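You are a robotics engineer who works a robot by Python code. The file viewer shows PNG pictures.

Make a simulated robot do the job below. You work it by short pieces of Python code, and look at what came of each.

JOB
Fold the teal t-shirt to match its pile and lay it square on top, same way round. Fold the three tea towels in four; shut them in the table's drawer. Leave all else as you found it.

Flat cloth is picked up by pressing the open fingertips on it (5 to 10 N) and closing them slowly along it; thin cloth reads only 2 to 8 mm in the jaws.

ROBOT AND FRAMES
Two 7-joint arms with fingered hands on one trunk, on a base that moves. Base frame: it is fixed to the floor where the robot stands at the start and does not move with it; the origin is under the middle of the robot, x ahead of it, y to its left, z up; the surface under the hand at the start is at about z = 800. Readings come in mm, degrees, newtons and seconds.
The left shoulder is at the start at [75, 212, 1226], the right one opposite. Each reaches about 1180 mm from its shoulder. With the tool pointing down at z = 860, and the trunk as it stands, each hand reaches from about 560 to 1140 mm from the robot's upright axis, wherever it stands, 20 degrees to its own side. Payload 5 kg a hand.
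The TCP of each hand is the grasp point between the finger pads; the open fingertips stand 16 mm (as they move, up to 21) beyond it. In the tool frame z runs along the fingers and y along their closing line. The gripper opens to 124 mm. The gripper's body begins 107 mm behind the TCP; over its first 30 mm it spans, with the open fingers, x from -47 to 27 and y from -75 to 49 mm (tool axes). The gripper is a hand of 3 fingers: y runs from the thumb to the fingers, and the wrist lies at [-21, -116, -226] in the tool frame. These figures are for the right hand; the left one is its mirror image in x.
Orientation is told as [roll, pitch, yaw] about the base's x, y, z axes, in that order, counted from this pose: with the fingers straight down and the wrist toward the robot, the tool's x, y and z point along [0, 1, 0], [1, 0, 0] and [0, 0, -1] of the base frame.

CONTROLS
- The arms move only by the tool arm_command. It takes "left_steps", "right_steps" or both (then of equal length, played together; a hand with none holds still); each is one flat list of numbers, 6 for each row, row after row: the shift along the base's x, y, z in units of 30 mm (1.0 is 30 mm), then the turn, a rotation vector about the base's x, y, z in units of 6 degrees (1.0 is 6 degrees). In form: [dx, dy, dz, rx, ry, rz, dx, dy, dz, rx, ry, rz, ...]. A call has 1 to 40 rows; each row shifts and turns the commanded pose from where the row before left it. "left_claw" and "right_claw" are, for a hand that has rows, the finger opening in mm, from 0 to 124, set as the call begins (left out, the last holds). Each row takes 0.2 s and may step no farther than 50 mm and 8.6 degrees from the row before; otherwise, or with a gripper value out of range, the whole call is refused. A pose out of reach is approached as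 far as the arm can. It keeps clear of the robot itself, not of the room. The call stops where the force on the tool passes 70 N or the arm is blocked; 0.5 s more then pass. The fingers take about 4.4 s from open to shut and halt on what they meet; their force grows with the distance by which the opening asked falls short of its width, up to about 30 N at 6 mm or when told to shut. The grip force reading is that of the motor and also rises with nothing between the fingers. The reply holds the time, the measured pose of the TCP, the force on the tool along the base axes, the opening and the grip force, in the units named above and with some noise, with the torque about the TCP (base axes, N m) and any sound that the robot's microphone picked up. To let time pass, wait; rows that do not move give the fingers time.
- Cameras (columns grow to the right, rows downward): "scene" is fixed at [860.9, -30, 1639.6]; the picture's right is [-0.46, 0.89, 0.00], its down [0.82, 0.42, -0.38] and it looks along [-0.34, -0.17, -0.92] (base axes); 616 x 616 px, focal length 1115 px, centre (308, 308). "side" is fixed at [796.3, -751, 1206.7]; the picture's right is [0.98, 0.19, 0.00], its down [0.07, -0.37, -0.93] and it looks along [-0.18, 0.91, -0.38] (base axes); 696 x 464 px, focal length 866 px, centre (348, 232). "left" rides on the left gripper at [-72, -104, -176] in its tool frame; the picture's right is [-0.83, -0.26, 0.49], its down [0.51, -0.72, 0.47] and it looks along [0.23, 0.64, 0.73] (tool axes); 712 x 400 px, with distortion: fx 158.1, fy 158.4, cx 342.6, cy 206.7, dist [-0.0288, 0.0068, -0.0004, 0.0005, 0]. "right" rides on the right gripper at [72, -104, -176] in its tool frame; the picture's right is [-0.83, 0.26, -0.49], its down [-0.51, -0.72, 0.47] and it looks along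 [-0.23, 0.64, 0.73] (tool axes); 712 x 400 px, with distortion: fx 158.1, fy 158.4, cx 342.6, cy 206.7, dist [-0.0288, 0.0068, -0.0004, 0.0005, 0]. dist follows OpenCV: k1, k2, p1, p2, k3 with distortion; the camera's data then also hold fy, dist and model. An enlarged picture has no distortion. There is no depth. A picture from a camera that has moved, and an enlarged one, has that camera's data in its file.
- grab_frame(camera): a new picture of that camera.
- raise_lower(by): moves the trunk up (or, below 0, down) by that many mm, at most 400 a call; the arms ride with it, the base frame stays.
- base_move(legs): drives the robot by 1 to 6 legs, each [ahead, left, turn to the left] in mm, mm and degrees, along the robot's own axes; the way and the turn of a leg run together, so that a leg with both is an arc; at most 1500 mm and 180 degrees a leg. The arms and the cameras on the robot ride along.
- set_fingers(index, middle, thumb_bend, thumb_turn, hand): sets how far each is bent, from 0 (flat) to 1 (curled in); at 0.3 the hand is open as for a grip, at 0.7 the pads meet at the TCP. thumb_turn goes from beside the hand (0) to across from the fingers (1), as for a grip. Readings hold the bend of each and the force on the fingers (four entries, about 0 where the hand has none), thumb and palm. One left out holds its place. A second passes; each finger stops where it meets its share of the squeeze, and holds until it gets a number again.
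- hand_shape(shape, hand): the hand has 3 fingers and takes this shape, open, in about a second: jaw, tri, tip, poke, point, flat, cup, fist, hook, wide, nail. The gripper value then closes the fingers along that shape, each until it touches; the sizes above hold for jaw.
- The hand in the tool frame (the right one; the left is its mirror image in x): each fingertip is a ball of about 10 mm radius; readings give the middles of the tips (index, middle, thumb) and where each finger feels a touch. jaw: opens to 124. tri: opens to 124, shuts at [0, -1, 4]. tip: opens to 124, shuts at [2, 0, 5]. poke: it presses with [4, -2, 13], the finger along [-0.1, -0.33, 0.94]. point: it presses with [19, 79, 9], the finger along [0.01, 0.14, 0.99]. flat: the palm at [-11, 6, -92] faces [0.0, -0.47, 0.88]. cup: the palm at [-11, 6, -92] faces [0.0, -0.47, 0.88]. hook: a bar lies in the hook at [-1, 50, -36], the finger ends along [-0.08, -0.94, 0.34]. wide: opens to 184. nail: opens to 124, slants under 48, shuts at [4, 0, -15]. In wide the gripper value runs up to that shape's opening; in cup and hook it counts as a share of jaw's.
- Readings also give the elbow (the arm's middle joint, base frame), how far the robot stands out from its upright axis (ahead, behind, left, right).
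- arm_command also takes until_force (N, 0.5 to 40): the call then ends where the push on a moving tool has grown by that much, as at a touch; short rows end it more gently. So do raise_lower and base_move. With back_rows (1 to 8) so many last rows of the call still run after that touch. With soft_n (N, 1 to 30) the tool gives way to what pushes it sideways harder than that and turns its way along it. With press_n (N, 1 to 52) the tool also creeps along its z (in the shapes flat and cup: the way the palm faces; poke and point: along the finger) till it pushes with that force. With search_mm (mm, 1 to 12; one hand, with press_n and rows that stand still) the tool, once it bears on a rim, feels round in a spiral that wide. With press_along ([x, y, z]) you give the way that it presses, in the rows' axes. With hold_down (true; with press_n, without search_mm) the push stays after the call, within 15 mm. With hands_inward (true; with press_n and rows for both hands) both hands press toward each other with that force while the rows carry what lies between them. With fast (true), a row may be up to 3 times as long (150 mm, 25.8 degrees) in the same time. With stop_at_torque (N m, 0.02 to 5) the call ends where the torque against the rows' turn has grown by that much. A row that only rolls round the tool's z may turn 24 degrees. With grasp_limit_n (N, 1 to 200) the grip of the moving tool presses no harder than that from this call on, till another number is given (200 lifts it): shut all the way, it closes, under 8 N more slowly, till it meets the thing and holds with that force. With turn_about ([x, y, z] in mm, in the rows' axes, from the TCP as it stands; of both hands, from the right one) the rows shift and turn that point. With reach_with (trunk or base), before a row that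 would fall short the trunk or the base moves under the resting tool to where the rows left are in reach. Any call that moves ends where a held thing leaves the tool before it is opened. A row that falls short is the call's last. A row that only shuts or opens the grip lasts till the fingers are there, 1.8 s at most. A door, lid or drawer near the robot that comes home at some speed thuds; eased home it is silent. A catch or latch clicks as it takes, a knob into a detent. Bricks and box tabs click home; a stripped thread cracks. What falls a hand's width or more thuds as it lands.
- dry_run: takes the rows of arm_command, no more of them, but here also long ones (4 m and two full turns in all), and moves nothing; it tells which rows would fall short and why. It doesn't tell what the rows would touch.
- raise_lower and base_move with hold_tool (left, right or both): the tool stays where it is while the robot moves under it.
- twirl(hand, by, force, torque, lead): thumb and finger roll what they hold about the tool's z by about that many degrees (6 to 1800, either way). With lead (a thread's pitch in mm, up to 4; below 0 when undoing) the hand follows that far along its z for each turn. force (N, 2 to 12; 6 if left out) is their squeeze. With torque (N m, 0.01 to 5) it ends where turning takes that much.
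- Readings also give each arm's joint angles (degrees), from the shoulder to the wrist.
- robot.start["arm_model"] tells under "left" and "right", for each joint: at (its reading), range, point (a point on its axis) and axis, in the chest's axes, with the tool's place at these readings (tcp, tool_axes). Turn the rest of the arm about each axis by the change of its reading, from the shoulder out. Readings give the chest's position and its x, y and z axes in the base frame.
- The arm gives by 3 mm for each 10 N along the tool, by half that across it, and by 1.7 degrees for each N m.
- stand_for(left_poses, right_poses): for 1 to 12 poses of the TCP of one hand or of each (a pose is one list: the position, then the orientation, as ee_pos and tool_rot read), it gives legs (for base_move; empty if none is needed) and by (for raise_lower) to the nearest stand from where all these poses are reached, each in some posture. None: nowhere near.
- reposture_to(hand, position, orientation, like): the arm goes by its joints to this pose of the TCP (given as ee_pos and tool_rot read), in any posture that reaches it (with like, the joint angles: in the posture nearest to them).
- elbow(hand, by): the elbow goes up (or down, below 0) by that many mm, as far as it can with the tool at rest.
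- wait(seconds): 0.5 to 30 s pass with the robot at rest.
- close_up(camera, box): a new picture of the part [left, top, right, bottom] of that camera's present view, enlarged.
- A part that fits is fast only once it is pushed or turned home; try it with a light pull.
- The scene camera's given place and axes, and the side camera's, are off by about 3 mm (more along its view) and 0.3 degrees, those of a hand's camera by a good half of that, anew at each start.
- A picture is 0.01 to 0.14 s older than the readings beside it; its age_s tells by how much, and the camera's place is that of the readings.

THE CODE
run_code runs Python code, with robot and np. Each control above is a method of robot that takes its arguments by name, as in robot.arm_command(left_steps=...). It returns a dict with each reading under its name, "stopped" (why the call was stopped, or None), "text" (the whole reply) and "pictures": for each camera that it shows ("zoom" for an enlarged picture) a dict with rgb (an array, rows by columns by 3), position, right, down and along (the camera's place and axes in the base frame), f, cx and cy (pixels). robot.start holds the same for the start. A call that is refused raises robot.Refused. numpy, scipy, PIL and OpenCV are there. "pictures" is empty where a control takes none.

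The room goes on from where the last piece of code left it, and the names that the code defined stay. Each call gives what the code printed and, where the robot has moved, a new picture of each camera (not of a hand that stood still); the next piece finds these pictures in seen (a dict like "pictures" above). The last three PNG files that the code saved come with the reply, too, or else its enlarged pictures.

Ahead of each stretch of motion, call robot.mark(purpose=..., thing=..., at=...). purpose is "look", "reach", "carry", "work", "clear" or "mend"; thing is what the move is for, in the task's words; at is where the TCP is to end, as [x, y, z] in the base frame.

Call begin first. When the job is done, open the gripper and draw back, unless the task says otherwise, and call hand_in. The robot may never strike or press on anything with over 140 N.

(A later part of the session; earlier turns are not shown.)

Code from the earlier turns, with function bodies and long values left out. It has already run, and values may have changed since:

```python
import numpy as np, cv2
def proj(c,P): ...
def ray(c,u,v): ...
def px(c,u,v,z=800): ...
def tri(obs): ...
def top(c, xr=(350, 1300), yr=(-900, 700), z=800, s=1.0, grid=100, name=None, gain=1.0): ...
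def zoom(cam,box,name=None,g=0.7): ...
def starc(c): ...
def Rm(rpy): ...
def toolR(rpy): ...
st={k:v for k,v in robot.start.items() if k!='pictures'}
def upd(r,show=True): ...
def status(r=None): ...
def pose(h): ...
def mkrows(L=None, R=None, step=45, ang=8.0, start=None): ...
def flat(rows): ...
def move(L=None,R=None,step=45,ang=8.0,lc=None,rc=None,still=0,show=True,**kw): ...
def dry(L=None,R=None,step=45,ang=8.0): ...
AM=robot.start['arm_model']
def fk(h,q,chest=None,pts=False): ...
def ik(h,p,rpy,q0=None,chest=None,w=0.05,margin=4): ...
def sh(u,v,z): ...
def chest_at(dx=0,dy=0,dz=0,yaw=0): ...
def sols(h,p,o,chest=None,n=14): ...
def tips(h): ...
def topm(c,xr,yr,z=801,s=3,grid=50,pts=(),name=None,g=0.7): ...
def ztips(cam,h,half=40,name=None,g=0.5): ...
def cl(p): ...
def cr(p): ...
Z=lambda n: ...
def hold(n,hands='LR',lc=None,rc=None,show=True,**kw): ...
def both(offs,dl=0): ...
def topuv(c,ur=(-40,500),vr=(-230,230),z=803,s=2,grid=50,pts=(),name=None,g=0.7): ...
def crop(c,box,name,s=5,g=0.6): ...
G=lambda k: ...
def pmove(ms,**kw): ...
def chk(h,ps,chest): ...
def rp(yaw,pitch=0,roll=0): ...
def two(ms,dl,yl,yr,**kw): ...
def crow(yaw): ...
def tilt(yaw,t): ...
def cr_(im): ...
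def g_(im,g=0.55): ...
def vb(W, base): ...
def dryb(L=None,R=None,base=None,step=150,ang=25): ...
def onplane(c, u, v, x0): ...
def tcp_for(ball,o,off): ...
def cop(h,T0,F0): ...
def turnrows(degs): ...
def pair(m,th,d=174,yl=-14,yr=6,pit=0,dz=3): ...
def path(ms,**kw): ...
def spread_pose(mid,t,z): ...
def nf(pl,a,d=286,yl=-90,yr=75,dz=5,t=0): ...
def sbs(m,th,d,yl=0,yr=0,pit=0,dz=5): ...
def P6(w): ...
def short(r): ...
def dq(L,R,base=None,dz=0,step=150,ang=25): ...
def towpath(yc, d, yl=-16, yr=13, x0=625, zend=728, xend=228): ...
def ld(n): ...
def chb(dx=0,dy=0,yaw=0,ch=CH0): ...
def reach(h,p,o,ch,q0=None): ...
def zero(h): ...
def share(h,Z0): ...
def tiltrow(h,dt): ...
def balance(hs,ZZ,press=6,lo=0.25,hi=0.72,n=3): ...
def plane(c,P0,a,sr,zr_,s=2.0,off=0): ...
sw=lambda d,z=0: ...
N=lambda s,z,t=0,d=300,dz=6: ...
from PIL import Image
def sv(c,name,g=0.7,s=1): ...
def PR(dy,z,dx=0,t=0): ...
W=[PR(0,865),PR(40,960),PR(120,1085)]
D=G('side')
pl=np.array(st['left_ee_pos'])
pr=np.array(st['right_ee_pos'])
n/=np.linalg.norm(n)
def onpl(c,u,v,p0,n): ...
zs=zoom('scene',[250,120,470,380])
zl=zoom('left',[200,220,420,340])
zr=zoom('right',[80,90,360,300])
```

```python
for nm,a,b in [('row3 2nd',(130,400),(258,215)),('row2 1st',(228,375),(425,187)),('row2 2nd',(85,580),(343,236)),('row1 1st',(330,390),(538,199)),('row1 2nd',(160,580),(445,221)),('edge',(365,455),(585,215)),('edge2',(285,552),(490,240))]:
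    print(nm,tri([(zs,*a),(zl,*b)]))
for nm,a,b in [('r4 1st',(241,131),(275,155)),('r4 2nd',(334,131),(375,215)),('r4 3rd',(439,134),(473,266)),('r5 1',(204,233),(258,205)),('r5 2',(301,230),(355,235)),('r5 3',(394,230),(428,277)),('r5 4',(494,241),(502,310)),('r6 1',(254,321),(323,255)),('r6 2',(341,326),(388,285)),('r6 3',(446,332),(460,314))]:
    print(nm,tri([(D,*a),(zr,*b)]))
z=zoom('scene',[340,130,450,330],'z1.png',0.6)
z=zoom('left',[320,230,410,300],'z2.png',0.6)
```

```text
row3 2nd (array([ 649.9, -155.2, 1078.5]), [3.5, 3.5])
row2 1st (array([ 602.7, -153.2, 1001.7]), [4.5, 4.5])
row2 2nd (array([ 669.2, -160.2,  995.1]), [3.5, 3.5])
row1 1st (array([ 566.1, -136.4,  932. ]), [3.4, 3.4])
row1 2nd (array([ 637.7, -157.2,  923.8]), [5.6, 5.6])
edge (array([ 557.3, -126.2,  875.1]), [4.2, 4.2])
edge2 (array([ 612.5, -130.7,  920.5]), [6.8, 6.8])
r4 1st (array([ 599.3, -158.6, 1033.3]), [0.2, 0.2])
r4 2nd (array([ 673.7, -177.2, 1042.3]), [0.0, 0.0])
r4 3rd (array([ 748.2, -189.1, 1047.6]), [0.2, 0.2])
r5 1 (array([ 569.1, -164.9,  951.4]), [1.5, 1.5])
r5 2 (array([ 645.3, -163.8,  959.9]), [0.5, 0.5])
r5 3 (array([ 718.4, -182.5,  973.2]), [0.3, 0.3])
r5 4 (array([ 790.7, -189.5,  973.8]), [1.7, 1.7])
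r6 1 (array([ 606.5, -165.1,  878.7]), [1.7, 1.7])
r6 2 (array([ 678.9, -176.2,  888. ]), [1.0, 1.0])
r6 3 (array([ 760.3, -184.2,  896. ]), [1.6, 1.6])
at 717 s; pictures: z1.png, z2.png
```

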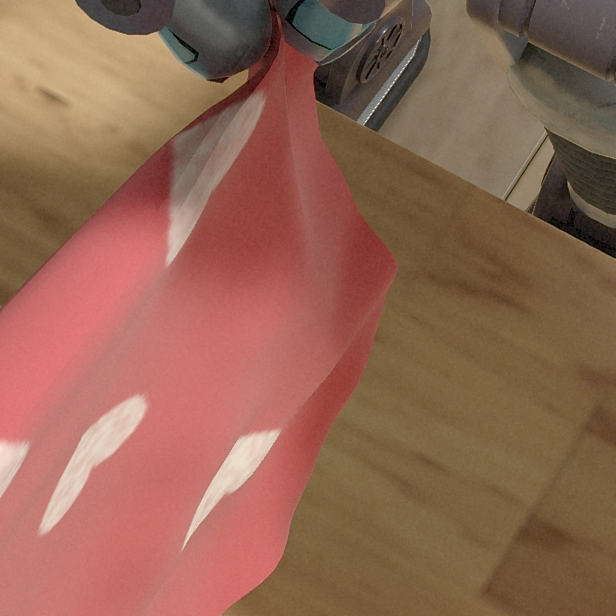

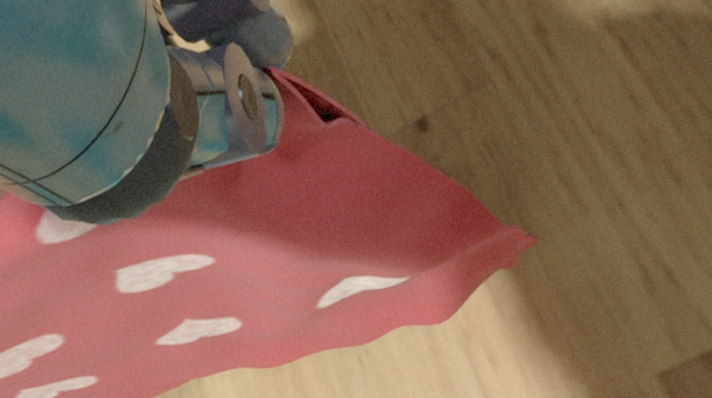

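```python
W=[PR(-185,838),PR(-205,828)]
print(dq([w[0] for w in W],[w[1] for w in W]))
robot.mark(purpose='work',thing='red tea towel',at=W[-1][0][0].tolist())
move([w[0] for w in W],[w[1] for w in W],step=24,still=1)
```

```text
['every row is in reach']
t 720.9 stopped: None
  L [493.1, -482.9, 827.9] [0.1, 0.3, -96.9] F [-0.4, 0.5, 0.5] open 0.0 grip 30.3 ff [0.0, 0.1, 0.1, 0.0, 0.0, 0.0] q [78, 23, -67, 112, 65, -71, -13]
  R [795.2, -511.3, 834.1] [-0.3, 0.3, 82.6] F [-0.8, -0.7, 0.1] open 0.0 grip 30.3 ff [0.1, 0.0, 0.0, 0.1, 0.0, 0.0] q [101, 35, -79, 66, 110, -68, -68]
  >> ["left joints allow a turn about the tool's z of: [180.0, -90.0]", "right joints allow a turn about the tool's z of: [220.0, -110.0]"]
at 721 s; pictures: scene, right, left, side
```

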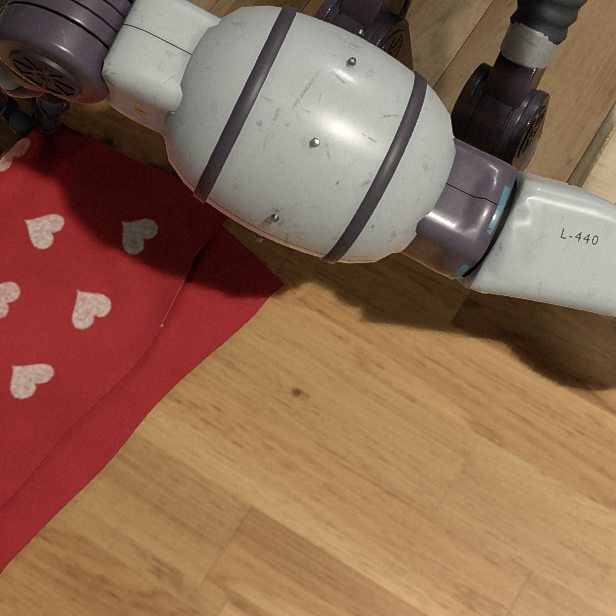

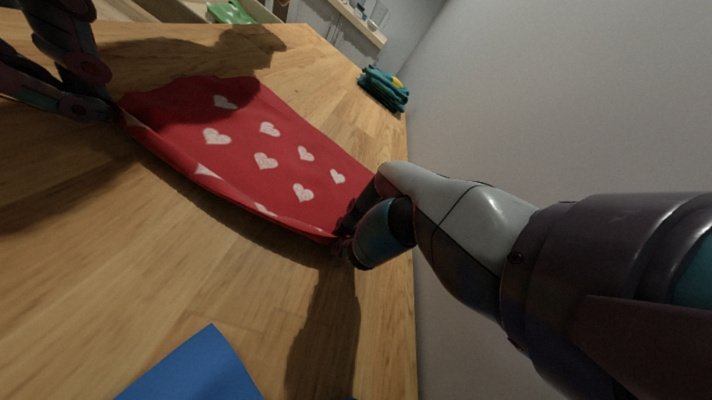

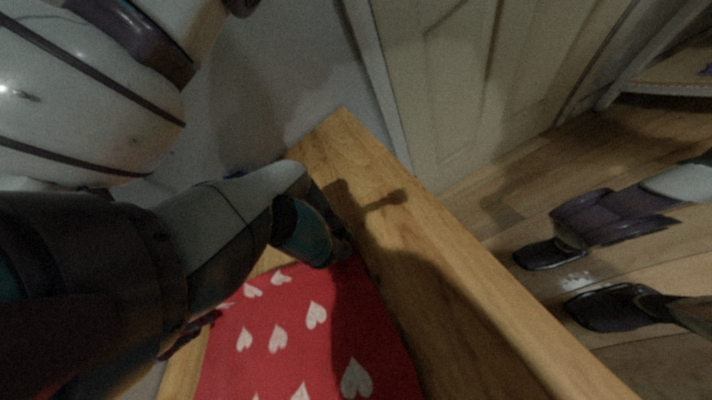

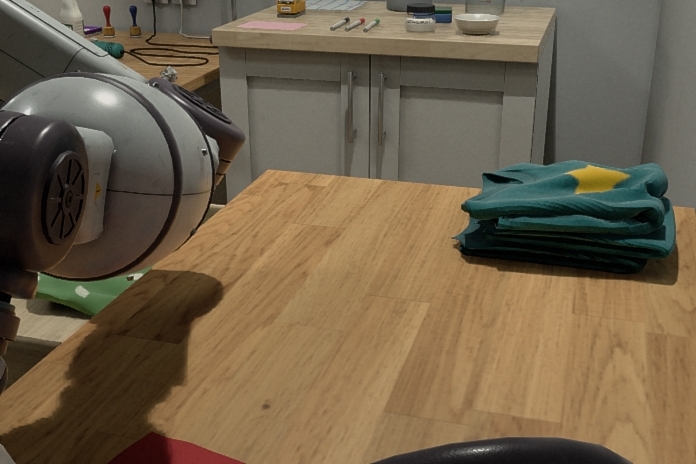

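```python
S=G('scene'); Rc=G('right'); Lc=G('left')
a=topm(S,(440,880),(-560,-140),s=2,g=0.55)
b=topm(Rc,(440,880),(-560,-140),s=2,g=0.55)
Image.fromarray(np.hstack([a,b])).save('lr.png')
z=zoom('right',[100,50,400,260],'z1.png',0.6)
```

```text
at 721 s; pictures: lr.png, z1.png
```

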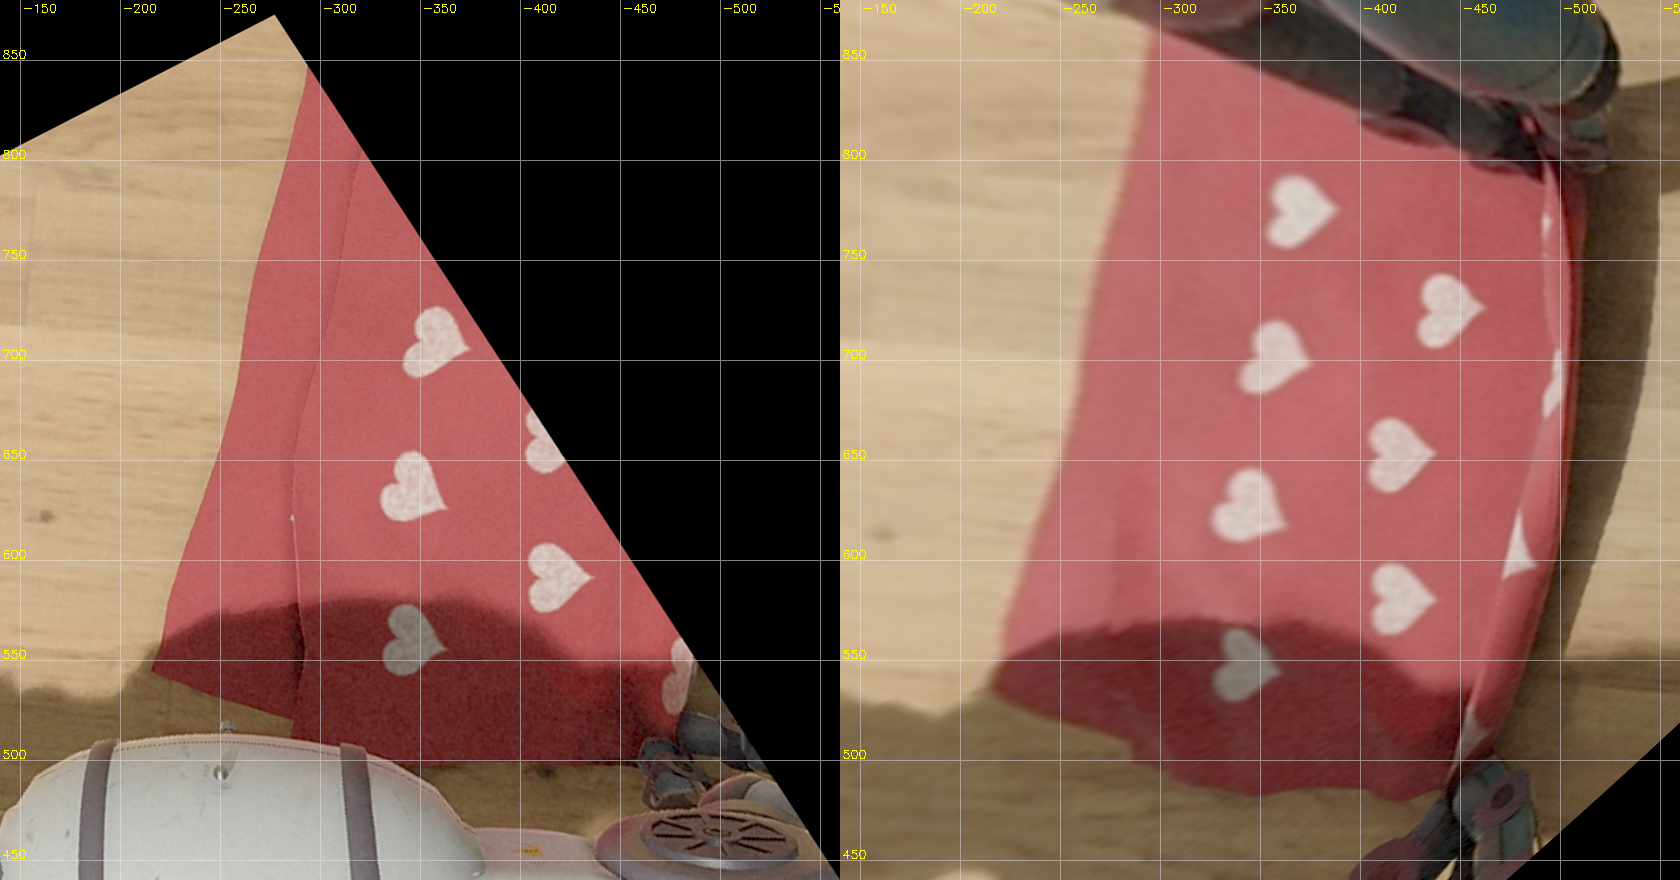

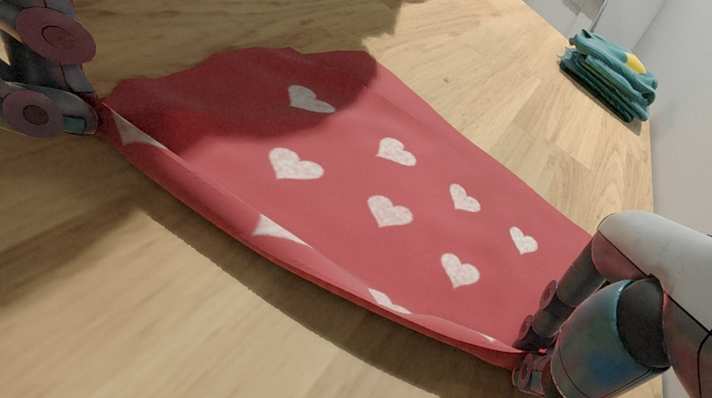

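```python
robot.mark(purpose='clear',thing='red tea towel',at=[505,-400,885])
hold(6,lc=42,rc=42,show=False)
L=[((493,-480,868),tilt(-96,0)),((505,-375,890),tilt(-85,-8))]
R=[((795,-511,874),tilt(83,0)),((740,-530,900),tilt(45,0))]
print(dq(L,R))
move(L,R,step=30,lc=56,rc=56,still=1)
```

```text
['every row is in reach']
t 724.7 stopped: stopped in row 6 (right hand): the arm was blocked (forearm on something outside); the commanded pose is now the measured one
  L [498.7, -427.3, 879.5] [0.4, -4.0, -90.7] F [-0.7, 0.5, 0.6] open 53.2 grip 0.0 ff [0.0, 0.0, 0.0, 0.1, 0.0, 0.0] q [78, 31, -61, 121, 66, -70, -7]
  R [767.7, -517.5, 884.3] [-0.1, 0.3, 64.8] F [-0.7, -0.4, 0.2] open 53.7 grip 0.0 ff [0.0, 0.1, 0.0, 0.0, 0.0, 0.0] q [104, 44, -81, 82, 103, -58, -42]
  >> ["left joints allow a turn about the tool's z of: [190.0, -90.0]", "right joints allow a turn about the tool's z of: [200.0, -130.0]", 'the right forearm leant on something, up to 38 N', 'stops so far: 1', 'stopped in row 6 (right hand): the arm was blocked (forearm on something outside); the commanded pose is now the measured one']
at 725 s; pictures: scene, right, left, side
```

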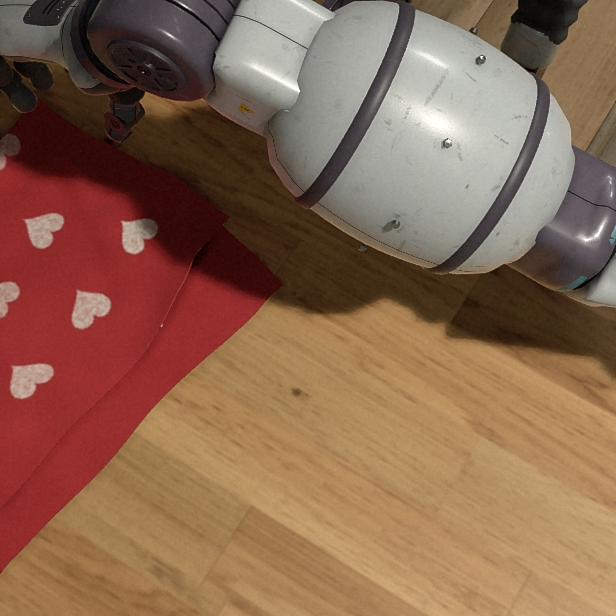

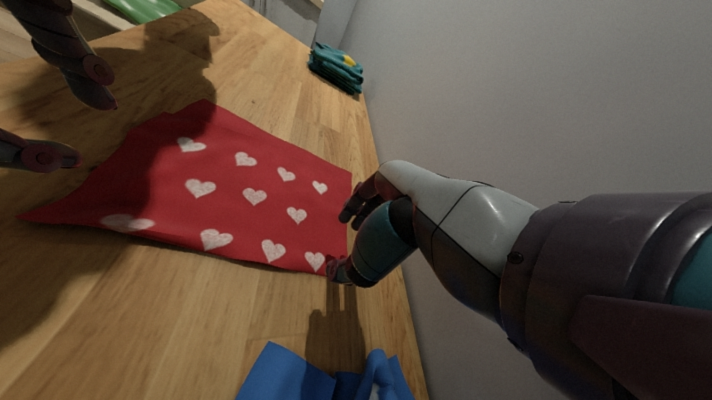

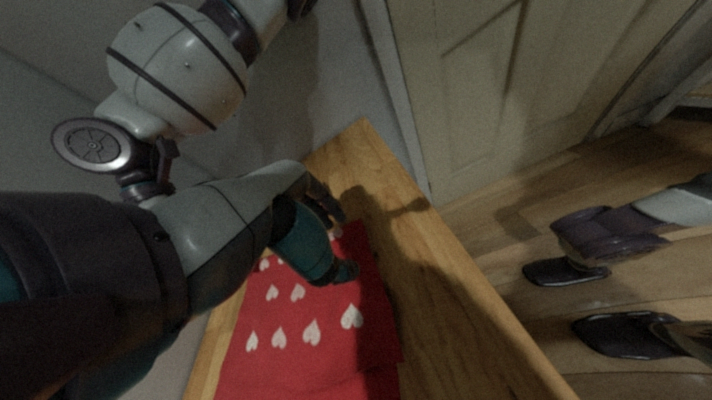

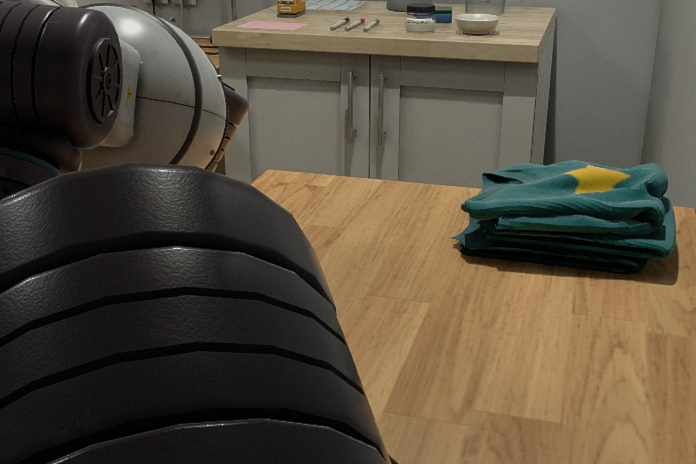

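```python
for k in st:
    if 'elbow' in k or 'chest' in k or 'trunk' in k: print(k,st[k])
print(st['text'] if 'text' in st else '')
Lc=G('left'); sv(Lc,'l.png',0.55,2)
z=zoom('left',[150,0,480,190],'z1.png',0.55)
```

```text
left_elbow [441.0, 116.0, 958.2]
right_elbow [340.1, -823.1, 1134.9]
trunk travel left (down, up) [-418.0, 145.0]
chest position [33.5, -260.7, 1233.3]
chest axes [[0.8721, -0.1189, -0.4746], [0.1345, 0.9909, -0.001], [0.4704, -0.063, 0.8802]]
time: 724.7
left_ee_pos: [498.7, -427.3, 879.5]
left_tool_rot: [0.4, -4.0, -90.7]
left_contact_force: [-0.7, 0.5, 0.6]
left_torque: [0.01, -0.11, 0.07]
left_opening: 53.2
left_finger_force: 0.0
left_shape: jaw
left_bend: [0.52, 0.52, 0.54, 1.0]
left_finger forces: [0.0, 0.0, 0.0, 0.1, 0.0, 0.0]
left_fingertips: [[-8.1, 36.8, 5.5], [16.0, 38.3, 5.1], [-0.5, -39.5, 3.9]]
left_joint angles: [77.6, 30.7, -61.0, 120.6, 66.4, -69.8, -7.4]
left_elbow: [441.0, 116.0, 958.2]
right_ee_pos: [767.7, -517.5, 884.3]
right_tool_rot: [-0.1, 0.3, 64.8]
right_contact_force: [-0.7, -0.4, 0.2]
right_torque: [0.05, -0.1, -0.05]
right_opening: 53.7
right_finger_force: 0.0
right_shape: jaw
right_bend: [0.52, 0.52, 0.53, 1.0]
right_finger forces: [0.0, 0.1, 0.0, 0.0, 0.0, 0.0]
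right_fingertips: [[8.9, 37.3, 4.4], [-14.8, 37.2, 4.9], [0.3, -39.2, 4.3]]
right_joint angles: [103.7, 43.5, -80.9, 82.2, 103.1, -58.1, -41.7]
right_elbow: [340.1, -823.1, 1134.9]
left joints allow a turn about the tool's z of: [190.0, -90.0]
right joints allow a turn about the tool's z of: [200.0, -130.0]
the right forearm leant on something, up to 38 N
trunk travel left (down, up): [-418.0, 145.0]
robot x, y, heading: [-24.1, -254.6, -7.6]
stands out: [870.0, 260.0, 520.0, 600.0]
chest position: [33.5, -260.7, 1233.3]
chest axes: [[0.8721, -0.1189, -0.4746], [0.1345, 0.9909, -0.001], [0.4704, -0.063, 0.8802]]
stops so far: 1
stopped in row 6 (right hand): the arm was blocked (forearm on something outside); the commanded pose is now the measured one
at 725 s; pictures: l.png, z1.png
```

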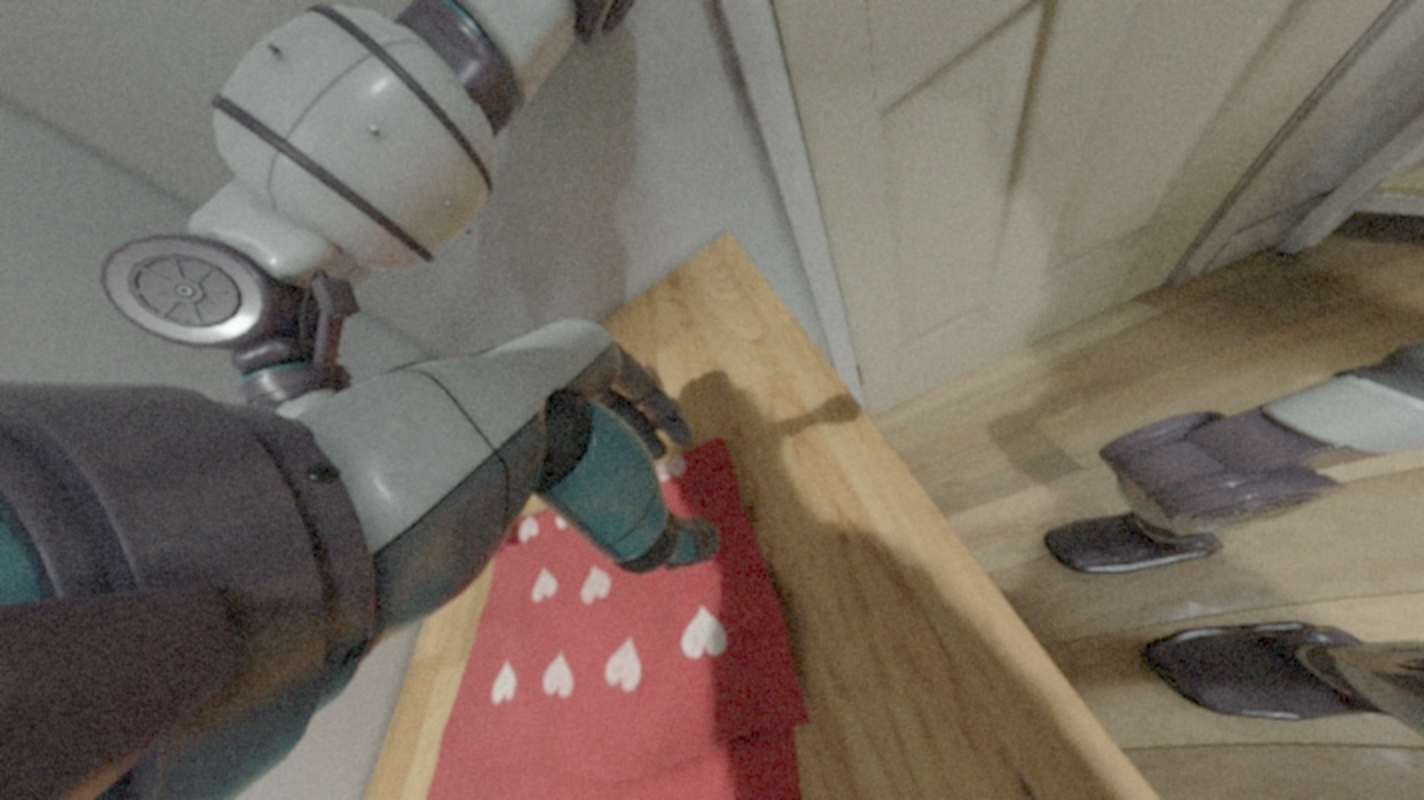

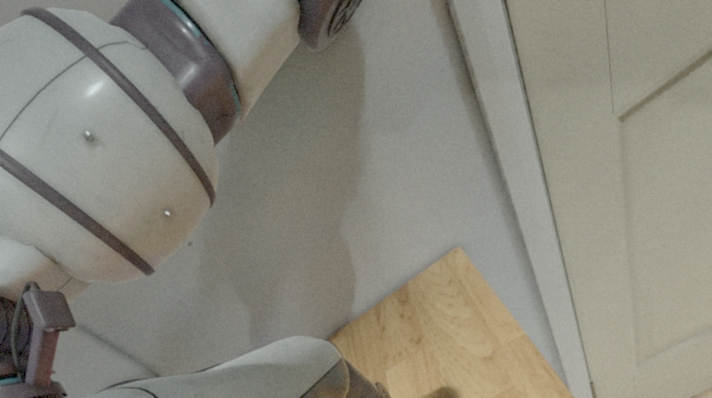

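```python
print('table corner',px(Lc,364,117),px(Lc,303,163),px(Lc,430,205), 'floor',px(Lc,435,208,0),px(Lc,585,142,0))
p,Rt,P=fk('right',st['right_joint angles'],pts=True); print(np.round(P))
print(AM['right']['range'])
r=robot.dry_run(right_steps=flat(mkrows(None,[((700,-480,900),tilt(40,0))],45,8)['right']))
print(r['text'])
```

```text
table corner [ 329.6 -876.1  800. ] [ 602.9 -876.3  800. ] [ 366.3 -455.1  800. ] floor [ 159.6 -888.     0. ] [-627.6 -805.9    0. ]
[[  34. -390. 1224.]
 [  22. -473. 1224.]
 [ 109. -584. 1198.]
 [ 339. -822. 1136.]
 [ 479. -782. 1123.]
 [ 737. -630. 1110.]
 [ 752. -600. 1066.]]
[[-66.0, 170.0], [-23.0, 147.0], [-147.0, 147.0], [2.0, 144.0], [-164.0, 164.0], [-115.0, 115.0], [-172.0, 172.0]]
every row is in reach
right fingertips at the last pose, as now bent (base frame): [[723.0, -450.0, 895.0], [739.0, -468.0, 895.0], [671.0, -506.0, 896.0]]
at 725 s; pictures: scene, side
```

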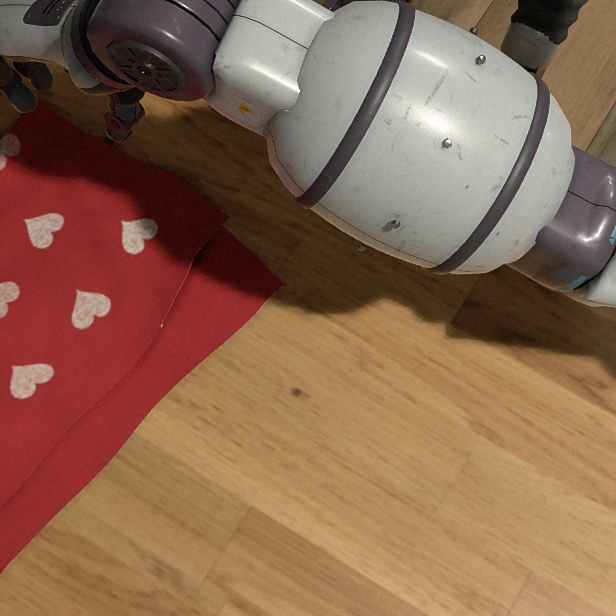

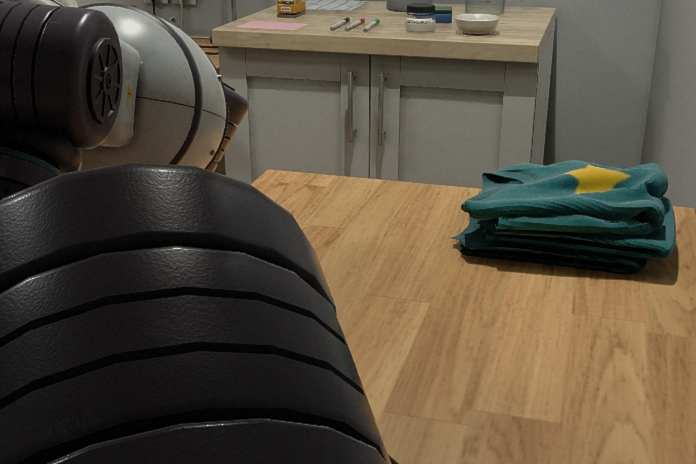

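```python
def wallgap(p): return (p[1]+885+0.093*(p[0]-330))*0.9957
robot.mark(purpose='mend',thing='red tea towel',at=[700,-365,884])
r=upd(robot.base_move(legs=[[-86,140,2.3]]))
print([l for l in r['text'].split('\n') if l.startswith(('robot x','stops','stopped','the ','right_elbow','left_elbow','chest','trunk'))], wallgap(st['right_elbow']))
S=G('scene'); Rc=G('right'); Lc=G('left')
a=topm(S,(440,880),(-560,-140),s=2,g=0.55)
b=topm(Rc,(440,880),(-560,-140),s=2,g=0.55)
c=topm(Lc,(440,880),(-560,-140),s=2,g=0.55)
Image.fromarray(np.hstack([a,b])).save('lr.png'); Image.fromarray(c).save('l.png')
```

```text
t 727.1 stopped: None
  L [438.0, -259.1, 879.6] [0.3, -4.0, -88.4] F [-0.6, 0.4, 0.5] open 53.2 grip 0.2 ff [0.0, 0.0, 0.1, 0.1, 0.0, 0.0] q [78, 31, -61, 121, 66, -70, -7]
  R [710.6, -337.1, 884.4] [-0.1, 0.3, 67.2] F [-0.6, -0.6, 0.2] open 53.7 grip 0.0 ff [0.0, 0.0, 0.0, 0.0, 0.0, 0.1] q [104, 44, -81, 82, 103, -58, -42]
['left_elbow: [359.2, 282.1, 957.9]', 'right_elbow: [296.0, -660.0, 1135.0]', 'the right forearm leant on something, up to 9 N', 'trunk travel left (down, up): [-419.0, 145.0]', 'robot x, y, heading: [-92.8, -106.4, -5.3]', 'chest position: [-33.2, -111.1, 1233.1]', 'chest axes: [[0.876, -0.0829, -0.4751], [0.094, 0.9956, -0.0004], [0.4731, -0.0443, 0.8799]]', 'stops so far: 1'] 220.8840966
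at 727 s; pictures: scene, right, left, side, lr.png, l.png
```

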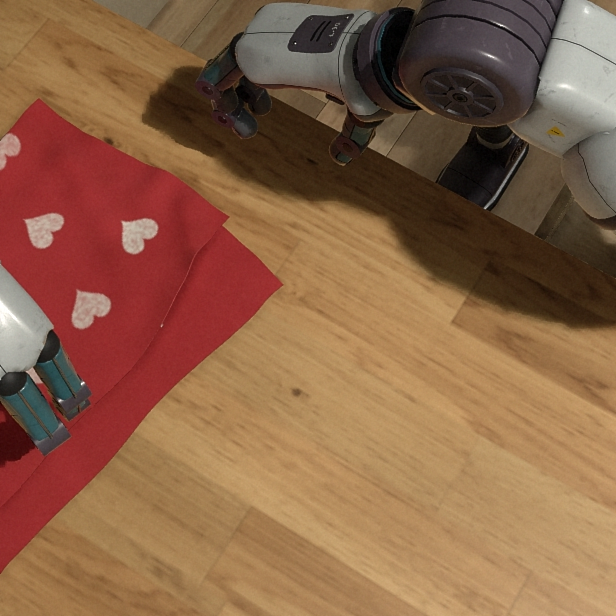

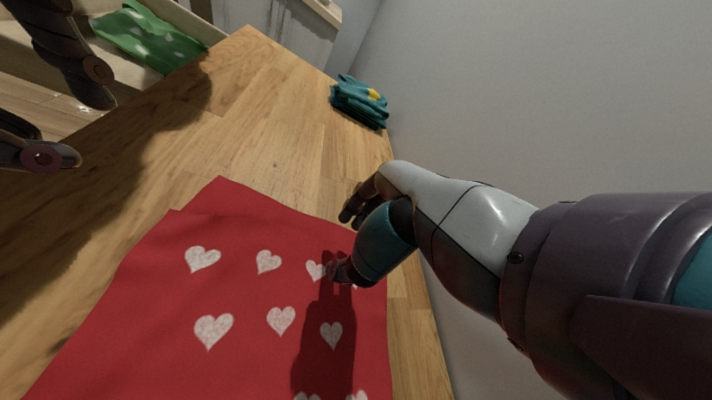

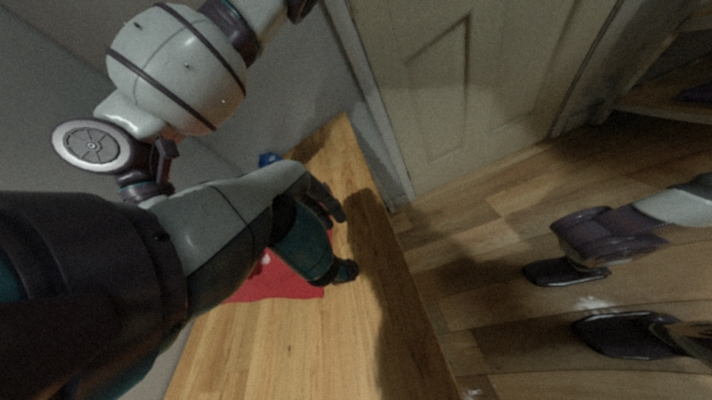

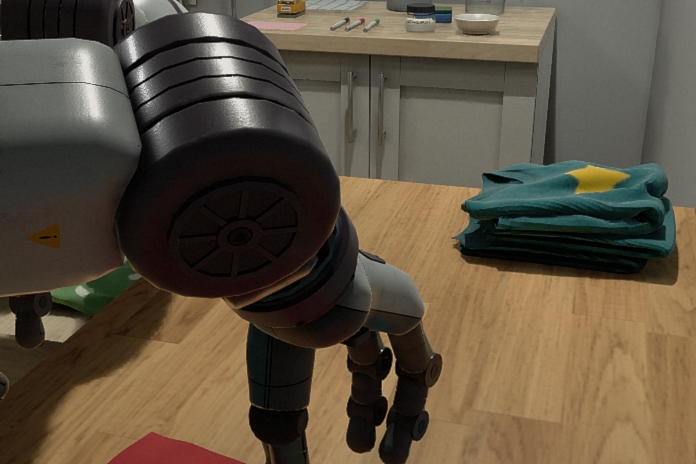

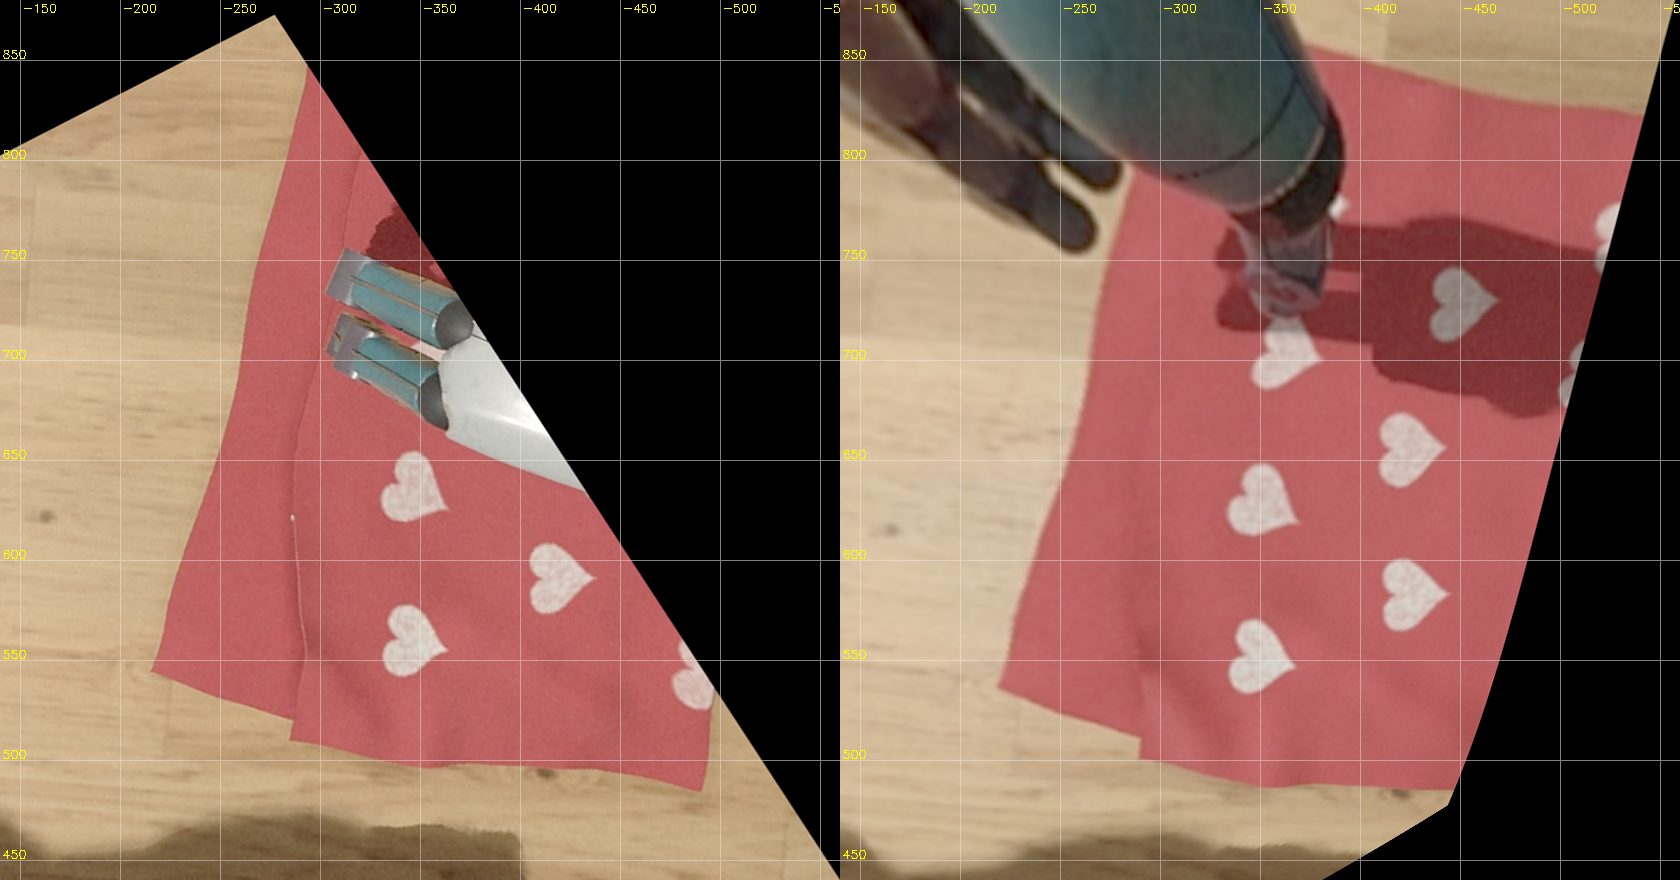

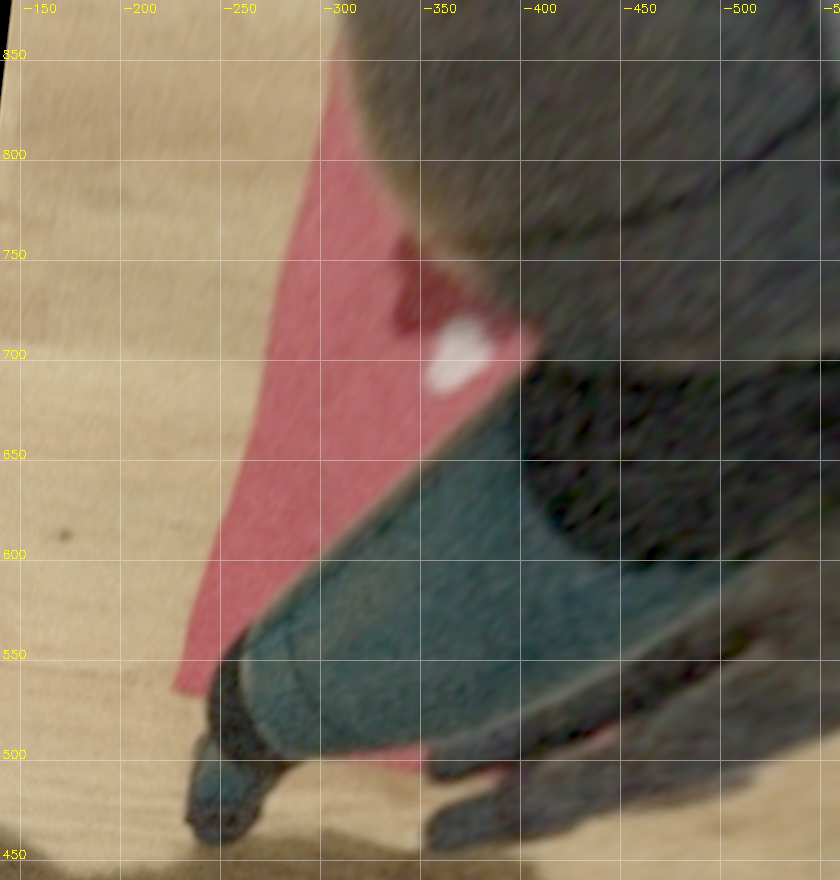

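```python
oldch=(np.array([33.5,-260.7,1233.3]),np.array([[0.8721,-0.1189,-0.4746],[0.1345,0.9909,-0.001],[0.4704,-0.063,0.8802]]).T)
q,e=ik('right',np.array([767.7,-517.5,884.3]),tilt(64.8,0),[101,35,-79,66,110,-68,-68],oldch); print(q.round(),e,fk('right',q,oldch,True)[2][3].round())
def elb(h,ps,chest=None,q=None):
    q=np.array(st[h+'_joint angles'] if q is None else q,float)
    for p,o in ps:
        q,e=ik(h,np.array(p,float),o,q,chest,w=0.05,margin=2); P=fk(h,q,chest,True)[2]
        s,el,w=P[1],P[3],P[5]; u=(w-s)/np.linalg.norm(w-s); c=s+u*np.dot(el-s,u); rad=np.linalg.norm(el-c)
        nW=np.array([0.093,1,0])*0.9957; worst=wallgap(c)-rad*np.linalg.norm(nW-u*np.dot(nW,u))
        print(' ',np.round(p).tolist(),q.round().astype(int).tolist(),'err',round(e,1),'elbow',el.round().tolist(),'gap',round(wallgap(el)),'worst',round(worst),'wristgap',round(wallgap(w)))
    return q
elb('right',[((690,-400,885),tilt(45,0)),((670,-450,885),tilt(25,0)),((650,-495,880),tilt(5,0)),((650,-500,822),tilt(2,0)),((650,-450,950),tilt(5,0)),((650,-300,1010),tilt(8,0))])
```

```text
[103.  43. -80.  82. 103. -58. -42.] 0.058412487715071085 [ 339. -822. 1133.]
  [690, -400, 885] [103, 53, -82, 92, 90, -50, -15] err 0.1 elbow [237.0, -711.0, 1146.0] gap 165 worst 164 wristgap 413
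  [670, -450, 885] [102, 59, -82, 99, 73, -49, 13] err 0.1 elbow [192.0, -739.0, 1151.0] gap 132 worst 131 wristgap 388
  [650, -495, 880] [99, 63, -80, 105, 58, -54, 39] err 0.1 elbow [160.0, -755.0, 1150.0] gap 113 worst 112 wristgap 376
  [650, -500, 822] [95, 62, -82, 103, 51, -51, 44] err 0.0 elbow [162.0, -750.0, 1128.0] gap 119 worst 118 wristgap 377
  [650, -450, 950] [104, 61, -78, 109, 60, -63, 42] err 0.0 elbow [182.0, -747.0, 1167.0] gap 124 worst 122 wristgap 421
  [650, -300, 1010] [110, 48, -78, 112, 58, -74, 52] err 0.0 elbow [273.0, -688.0, 1180.0] gap 191 worst 187 wristgap 565
at 727 s; pictures: none, as the robot has not moved
```

```python
o=tilt(-80,-12); off=st['left_fingertips'][2]
b0=np.array([515,-307,809.5])
L=[(tcp_for(b0+[-25,10,45],o,off),o),(tcp_for(b0+[0,0,20],o,off),o),(tcp_for(b0+[0,0,5],o,off),o)]
R=[((685,-400,888),tilt(42,0)),((660,-455,890),tilt(16,0)),((652,-480,890),tilt(6,0))]
print([np.round(l[0]) for l in L], dq(L,R))
elb('left',L)
robot.mark(purpose='reach',thing='red tea towel',at=L[-1][0].tolist())
move(L,R,step=30)
hold(3,'L',press_n=4)
print(st['right_elbow'],wallgap(st['right_elbow']))
```

```text
[array([ 497., -334.,  867.]), array([ 522., -344.,  842.]), array([ 522., -344.,  827.])] ['every row is in reach']
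  [497.0, -334.0, 867.0] [75, 24, -60, 111, 59, -61, -4] err 0.0 elbow [359.0, 229.0, 929.0] gap 1112 worst 495 wristgap 724
  [522.0, -344.0, 842.0] [75, 22, -61, 106, 59, -59, -8] err 0.0 elbow [360.0, 217.0, 925.0] gap 1100 worst 503 wristgap 716
  [522.0, -344.0, 827.0] [74, 22, -61, 105, 59, -58, -9] err 0.0 elbow [356.0, 217.0, 919.0] gap 1100 worst 505 wristgap 716
t 729.5 stopped: None
  L [522.1, -345.1, 826.9] [0.2, -12.0, -80.0] F [-0.8, 0.3, 0.7] open 53.2 grip 0.1 ff [0.0, 0.0, 0.0, 0.0, 0.0, 0.1] q [74, 22, -61, 105, 59, -58, -9]
  R [652.0, -481.2, 889.7] [0.2, -0.2, 6.0] F [-0.8, -0.6, 0.0] open 53.7 grip 0.1 ff [0.0, 0.1, 0.1, 0.0, 0.0, 0.0] q [104, 63, -86, 106, 58, -53, 40]
  >> ["left joints allow a turn about the tool's z of: [140.0, -110.0]", "right joints allow a turn about the tool's z of: [140.0, -190.0]", 'stops so far: 1']
t 730.2 stopped: None
  L [522.2, -344.7, 824.1] [0.2, -11.9, -80.0] F [-0.5, 0.3, 2.4] open 53.2 grip 0.2 ff [0.0, 0.1, 0.0, 0.0, 0.0, 0.0] q [74, 22, -61, 105, 59, -58, -9]
  R [652.0, -480.4, 889.9] [0.0, -0.2, 6.1] F [-0.8, -0.5, 0.0] open 53.7 grip 0.0 ff [0.0, 0.0, 0.0, 0.0, 0.1, 0.0] q [104, 63, -86, 106, 58, -53, 40]
  >> ['stops so far: 1']
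[169.0, -753.9, 1166.3] 115.62765390000003
at 730 s; pictures: scene, right, left, side
```

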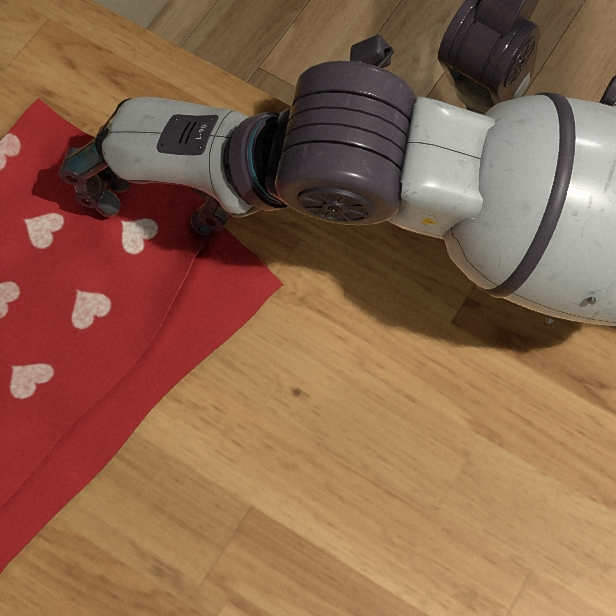

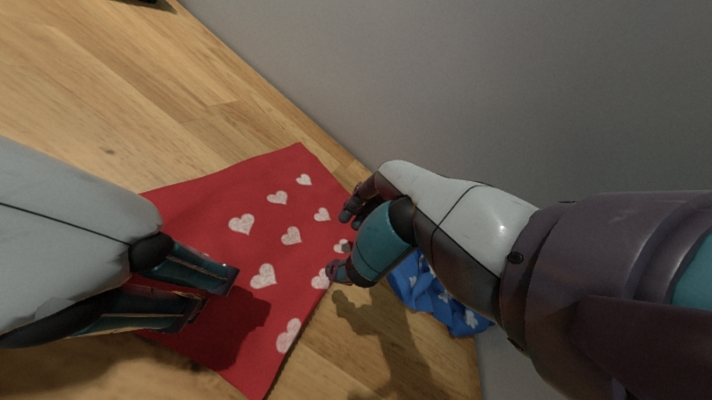

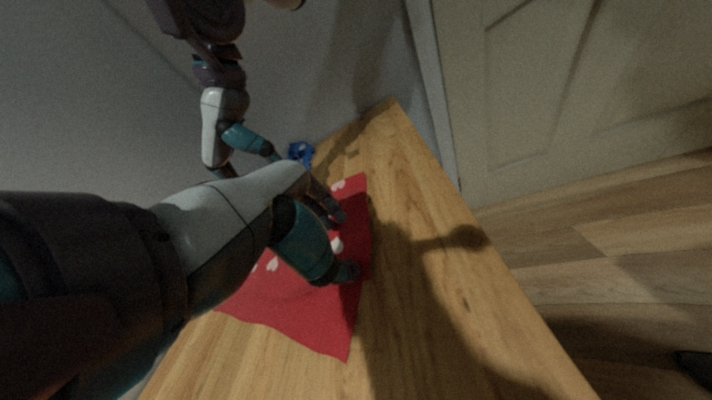

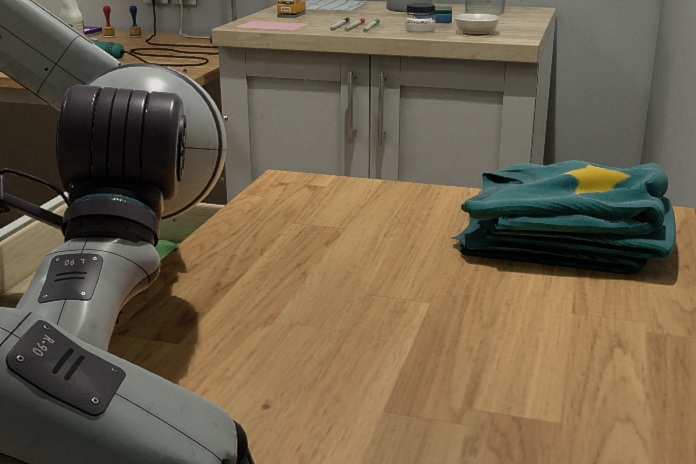

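```python
p,o=pose('left')
robot.mark(purpose='work',thing='red tea towel',at=(p+[24,42,0]).tolist())
move([(p+[24,42,0],o)],None,step=7,press_n=4,still=1)
S=G('scene'); Rc=G('right')
a=topm(S,(440,880),(-580,-160),s=2,g=0.55)
b=topm(Rc,(440,880),(-580,-160),s=2,g=0.55)
Image.fromarray(np.hstack([a,b])).save('lr.png')
```

```text
t 732.1 stopped: None
  L [545.8, -305.0, 823.3] [0.2, -11.8, -79.9] F [-1.2, -1.5, 7.0] open 55.9 grip 0.1 ff [0.0, 0.0, 0.0, 0.0, 0.0, 0.1] q [74, 26, -59, 104, 63, -57, -14]
  R [651.7, -480.5, 889.9] [0.0, -0.2, 6.1] F [-0.8, -0.5, 0.0] open 53.7 grip 0.0 ff [0.0, 0.0, 0.1, 0.0, 0.2, 0.0] q [104, 63, -86, 106, 58, -53, 40]
  >> ["left joints allow a turn about the tool's z of: [170.0, -130.0]", 'stops so far: 1']
at 732 s; pictures: scene, left, side, lr.png
```

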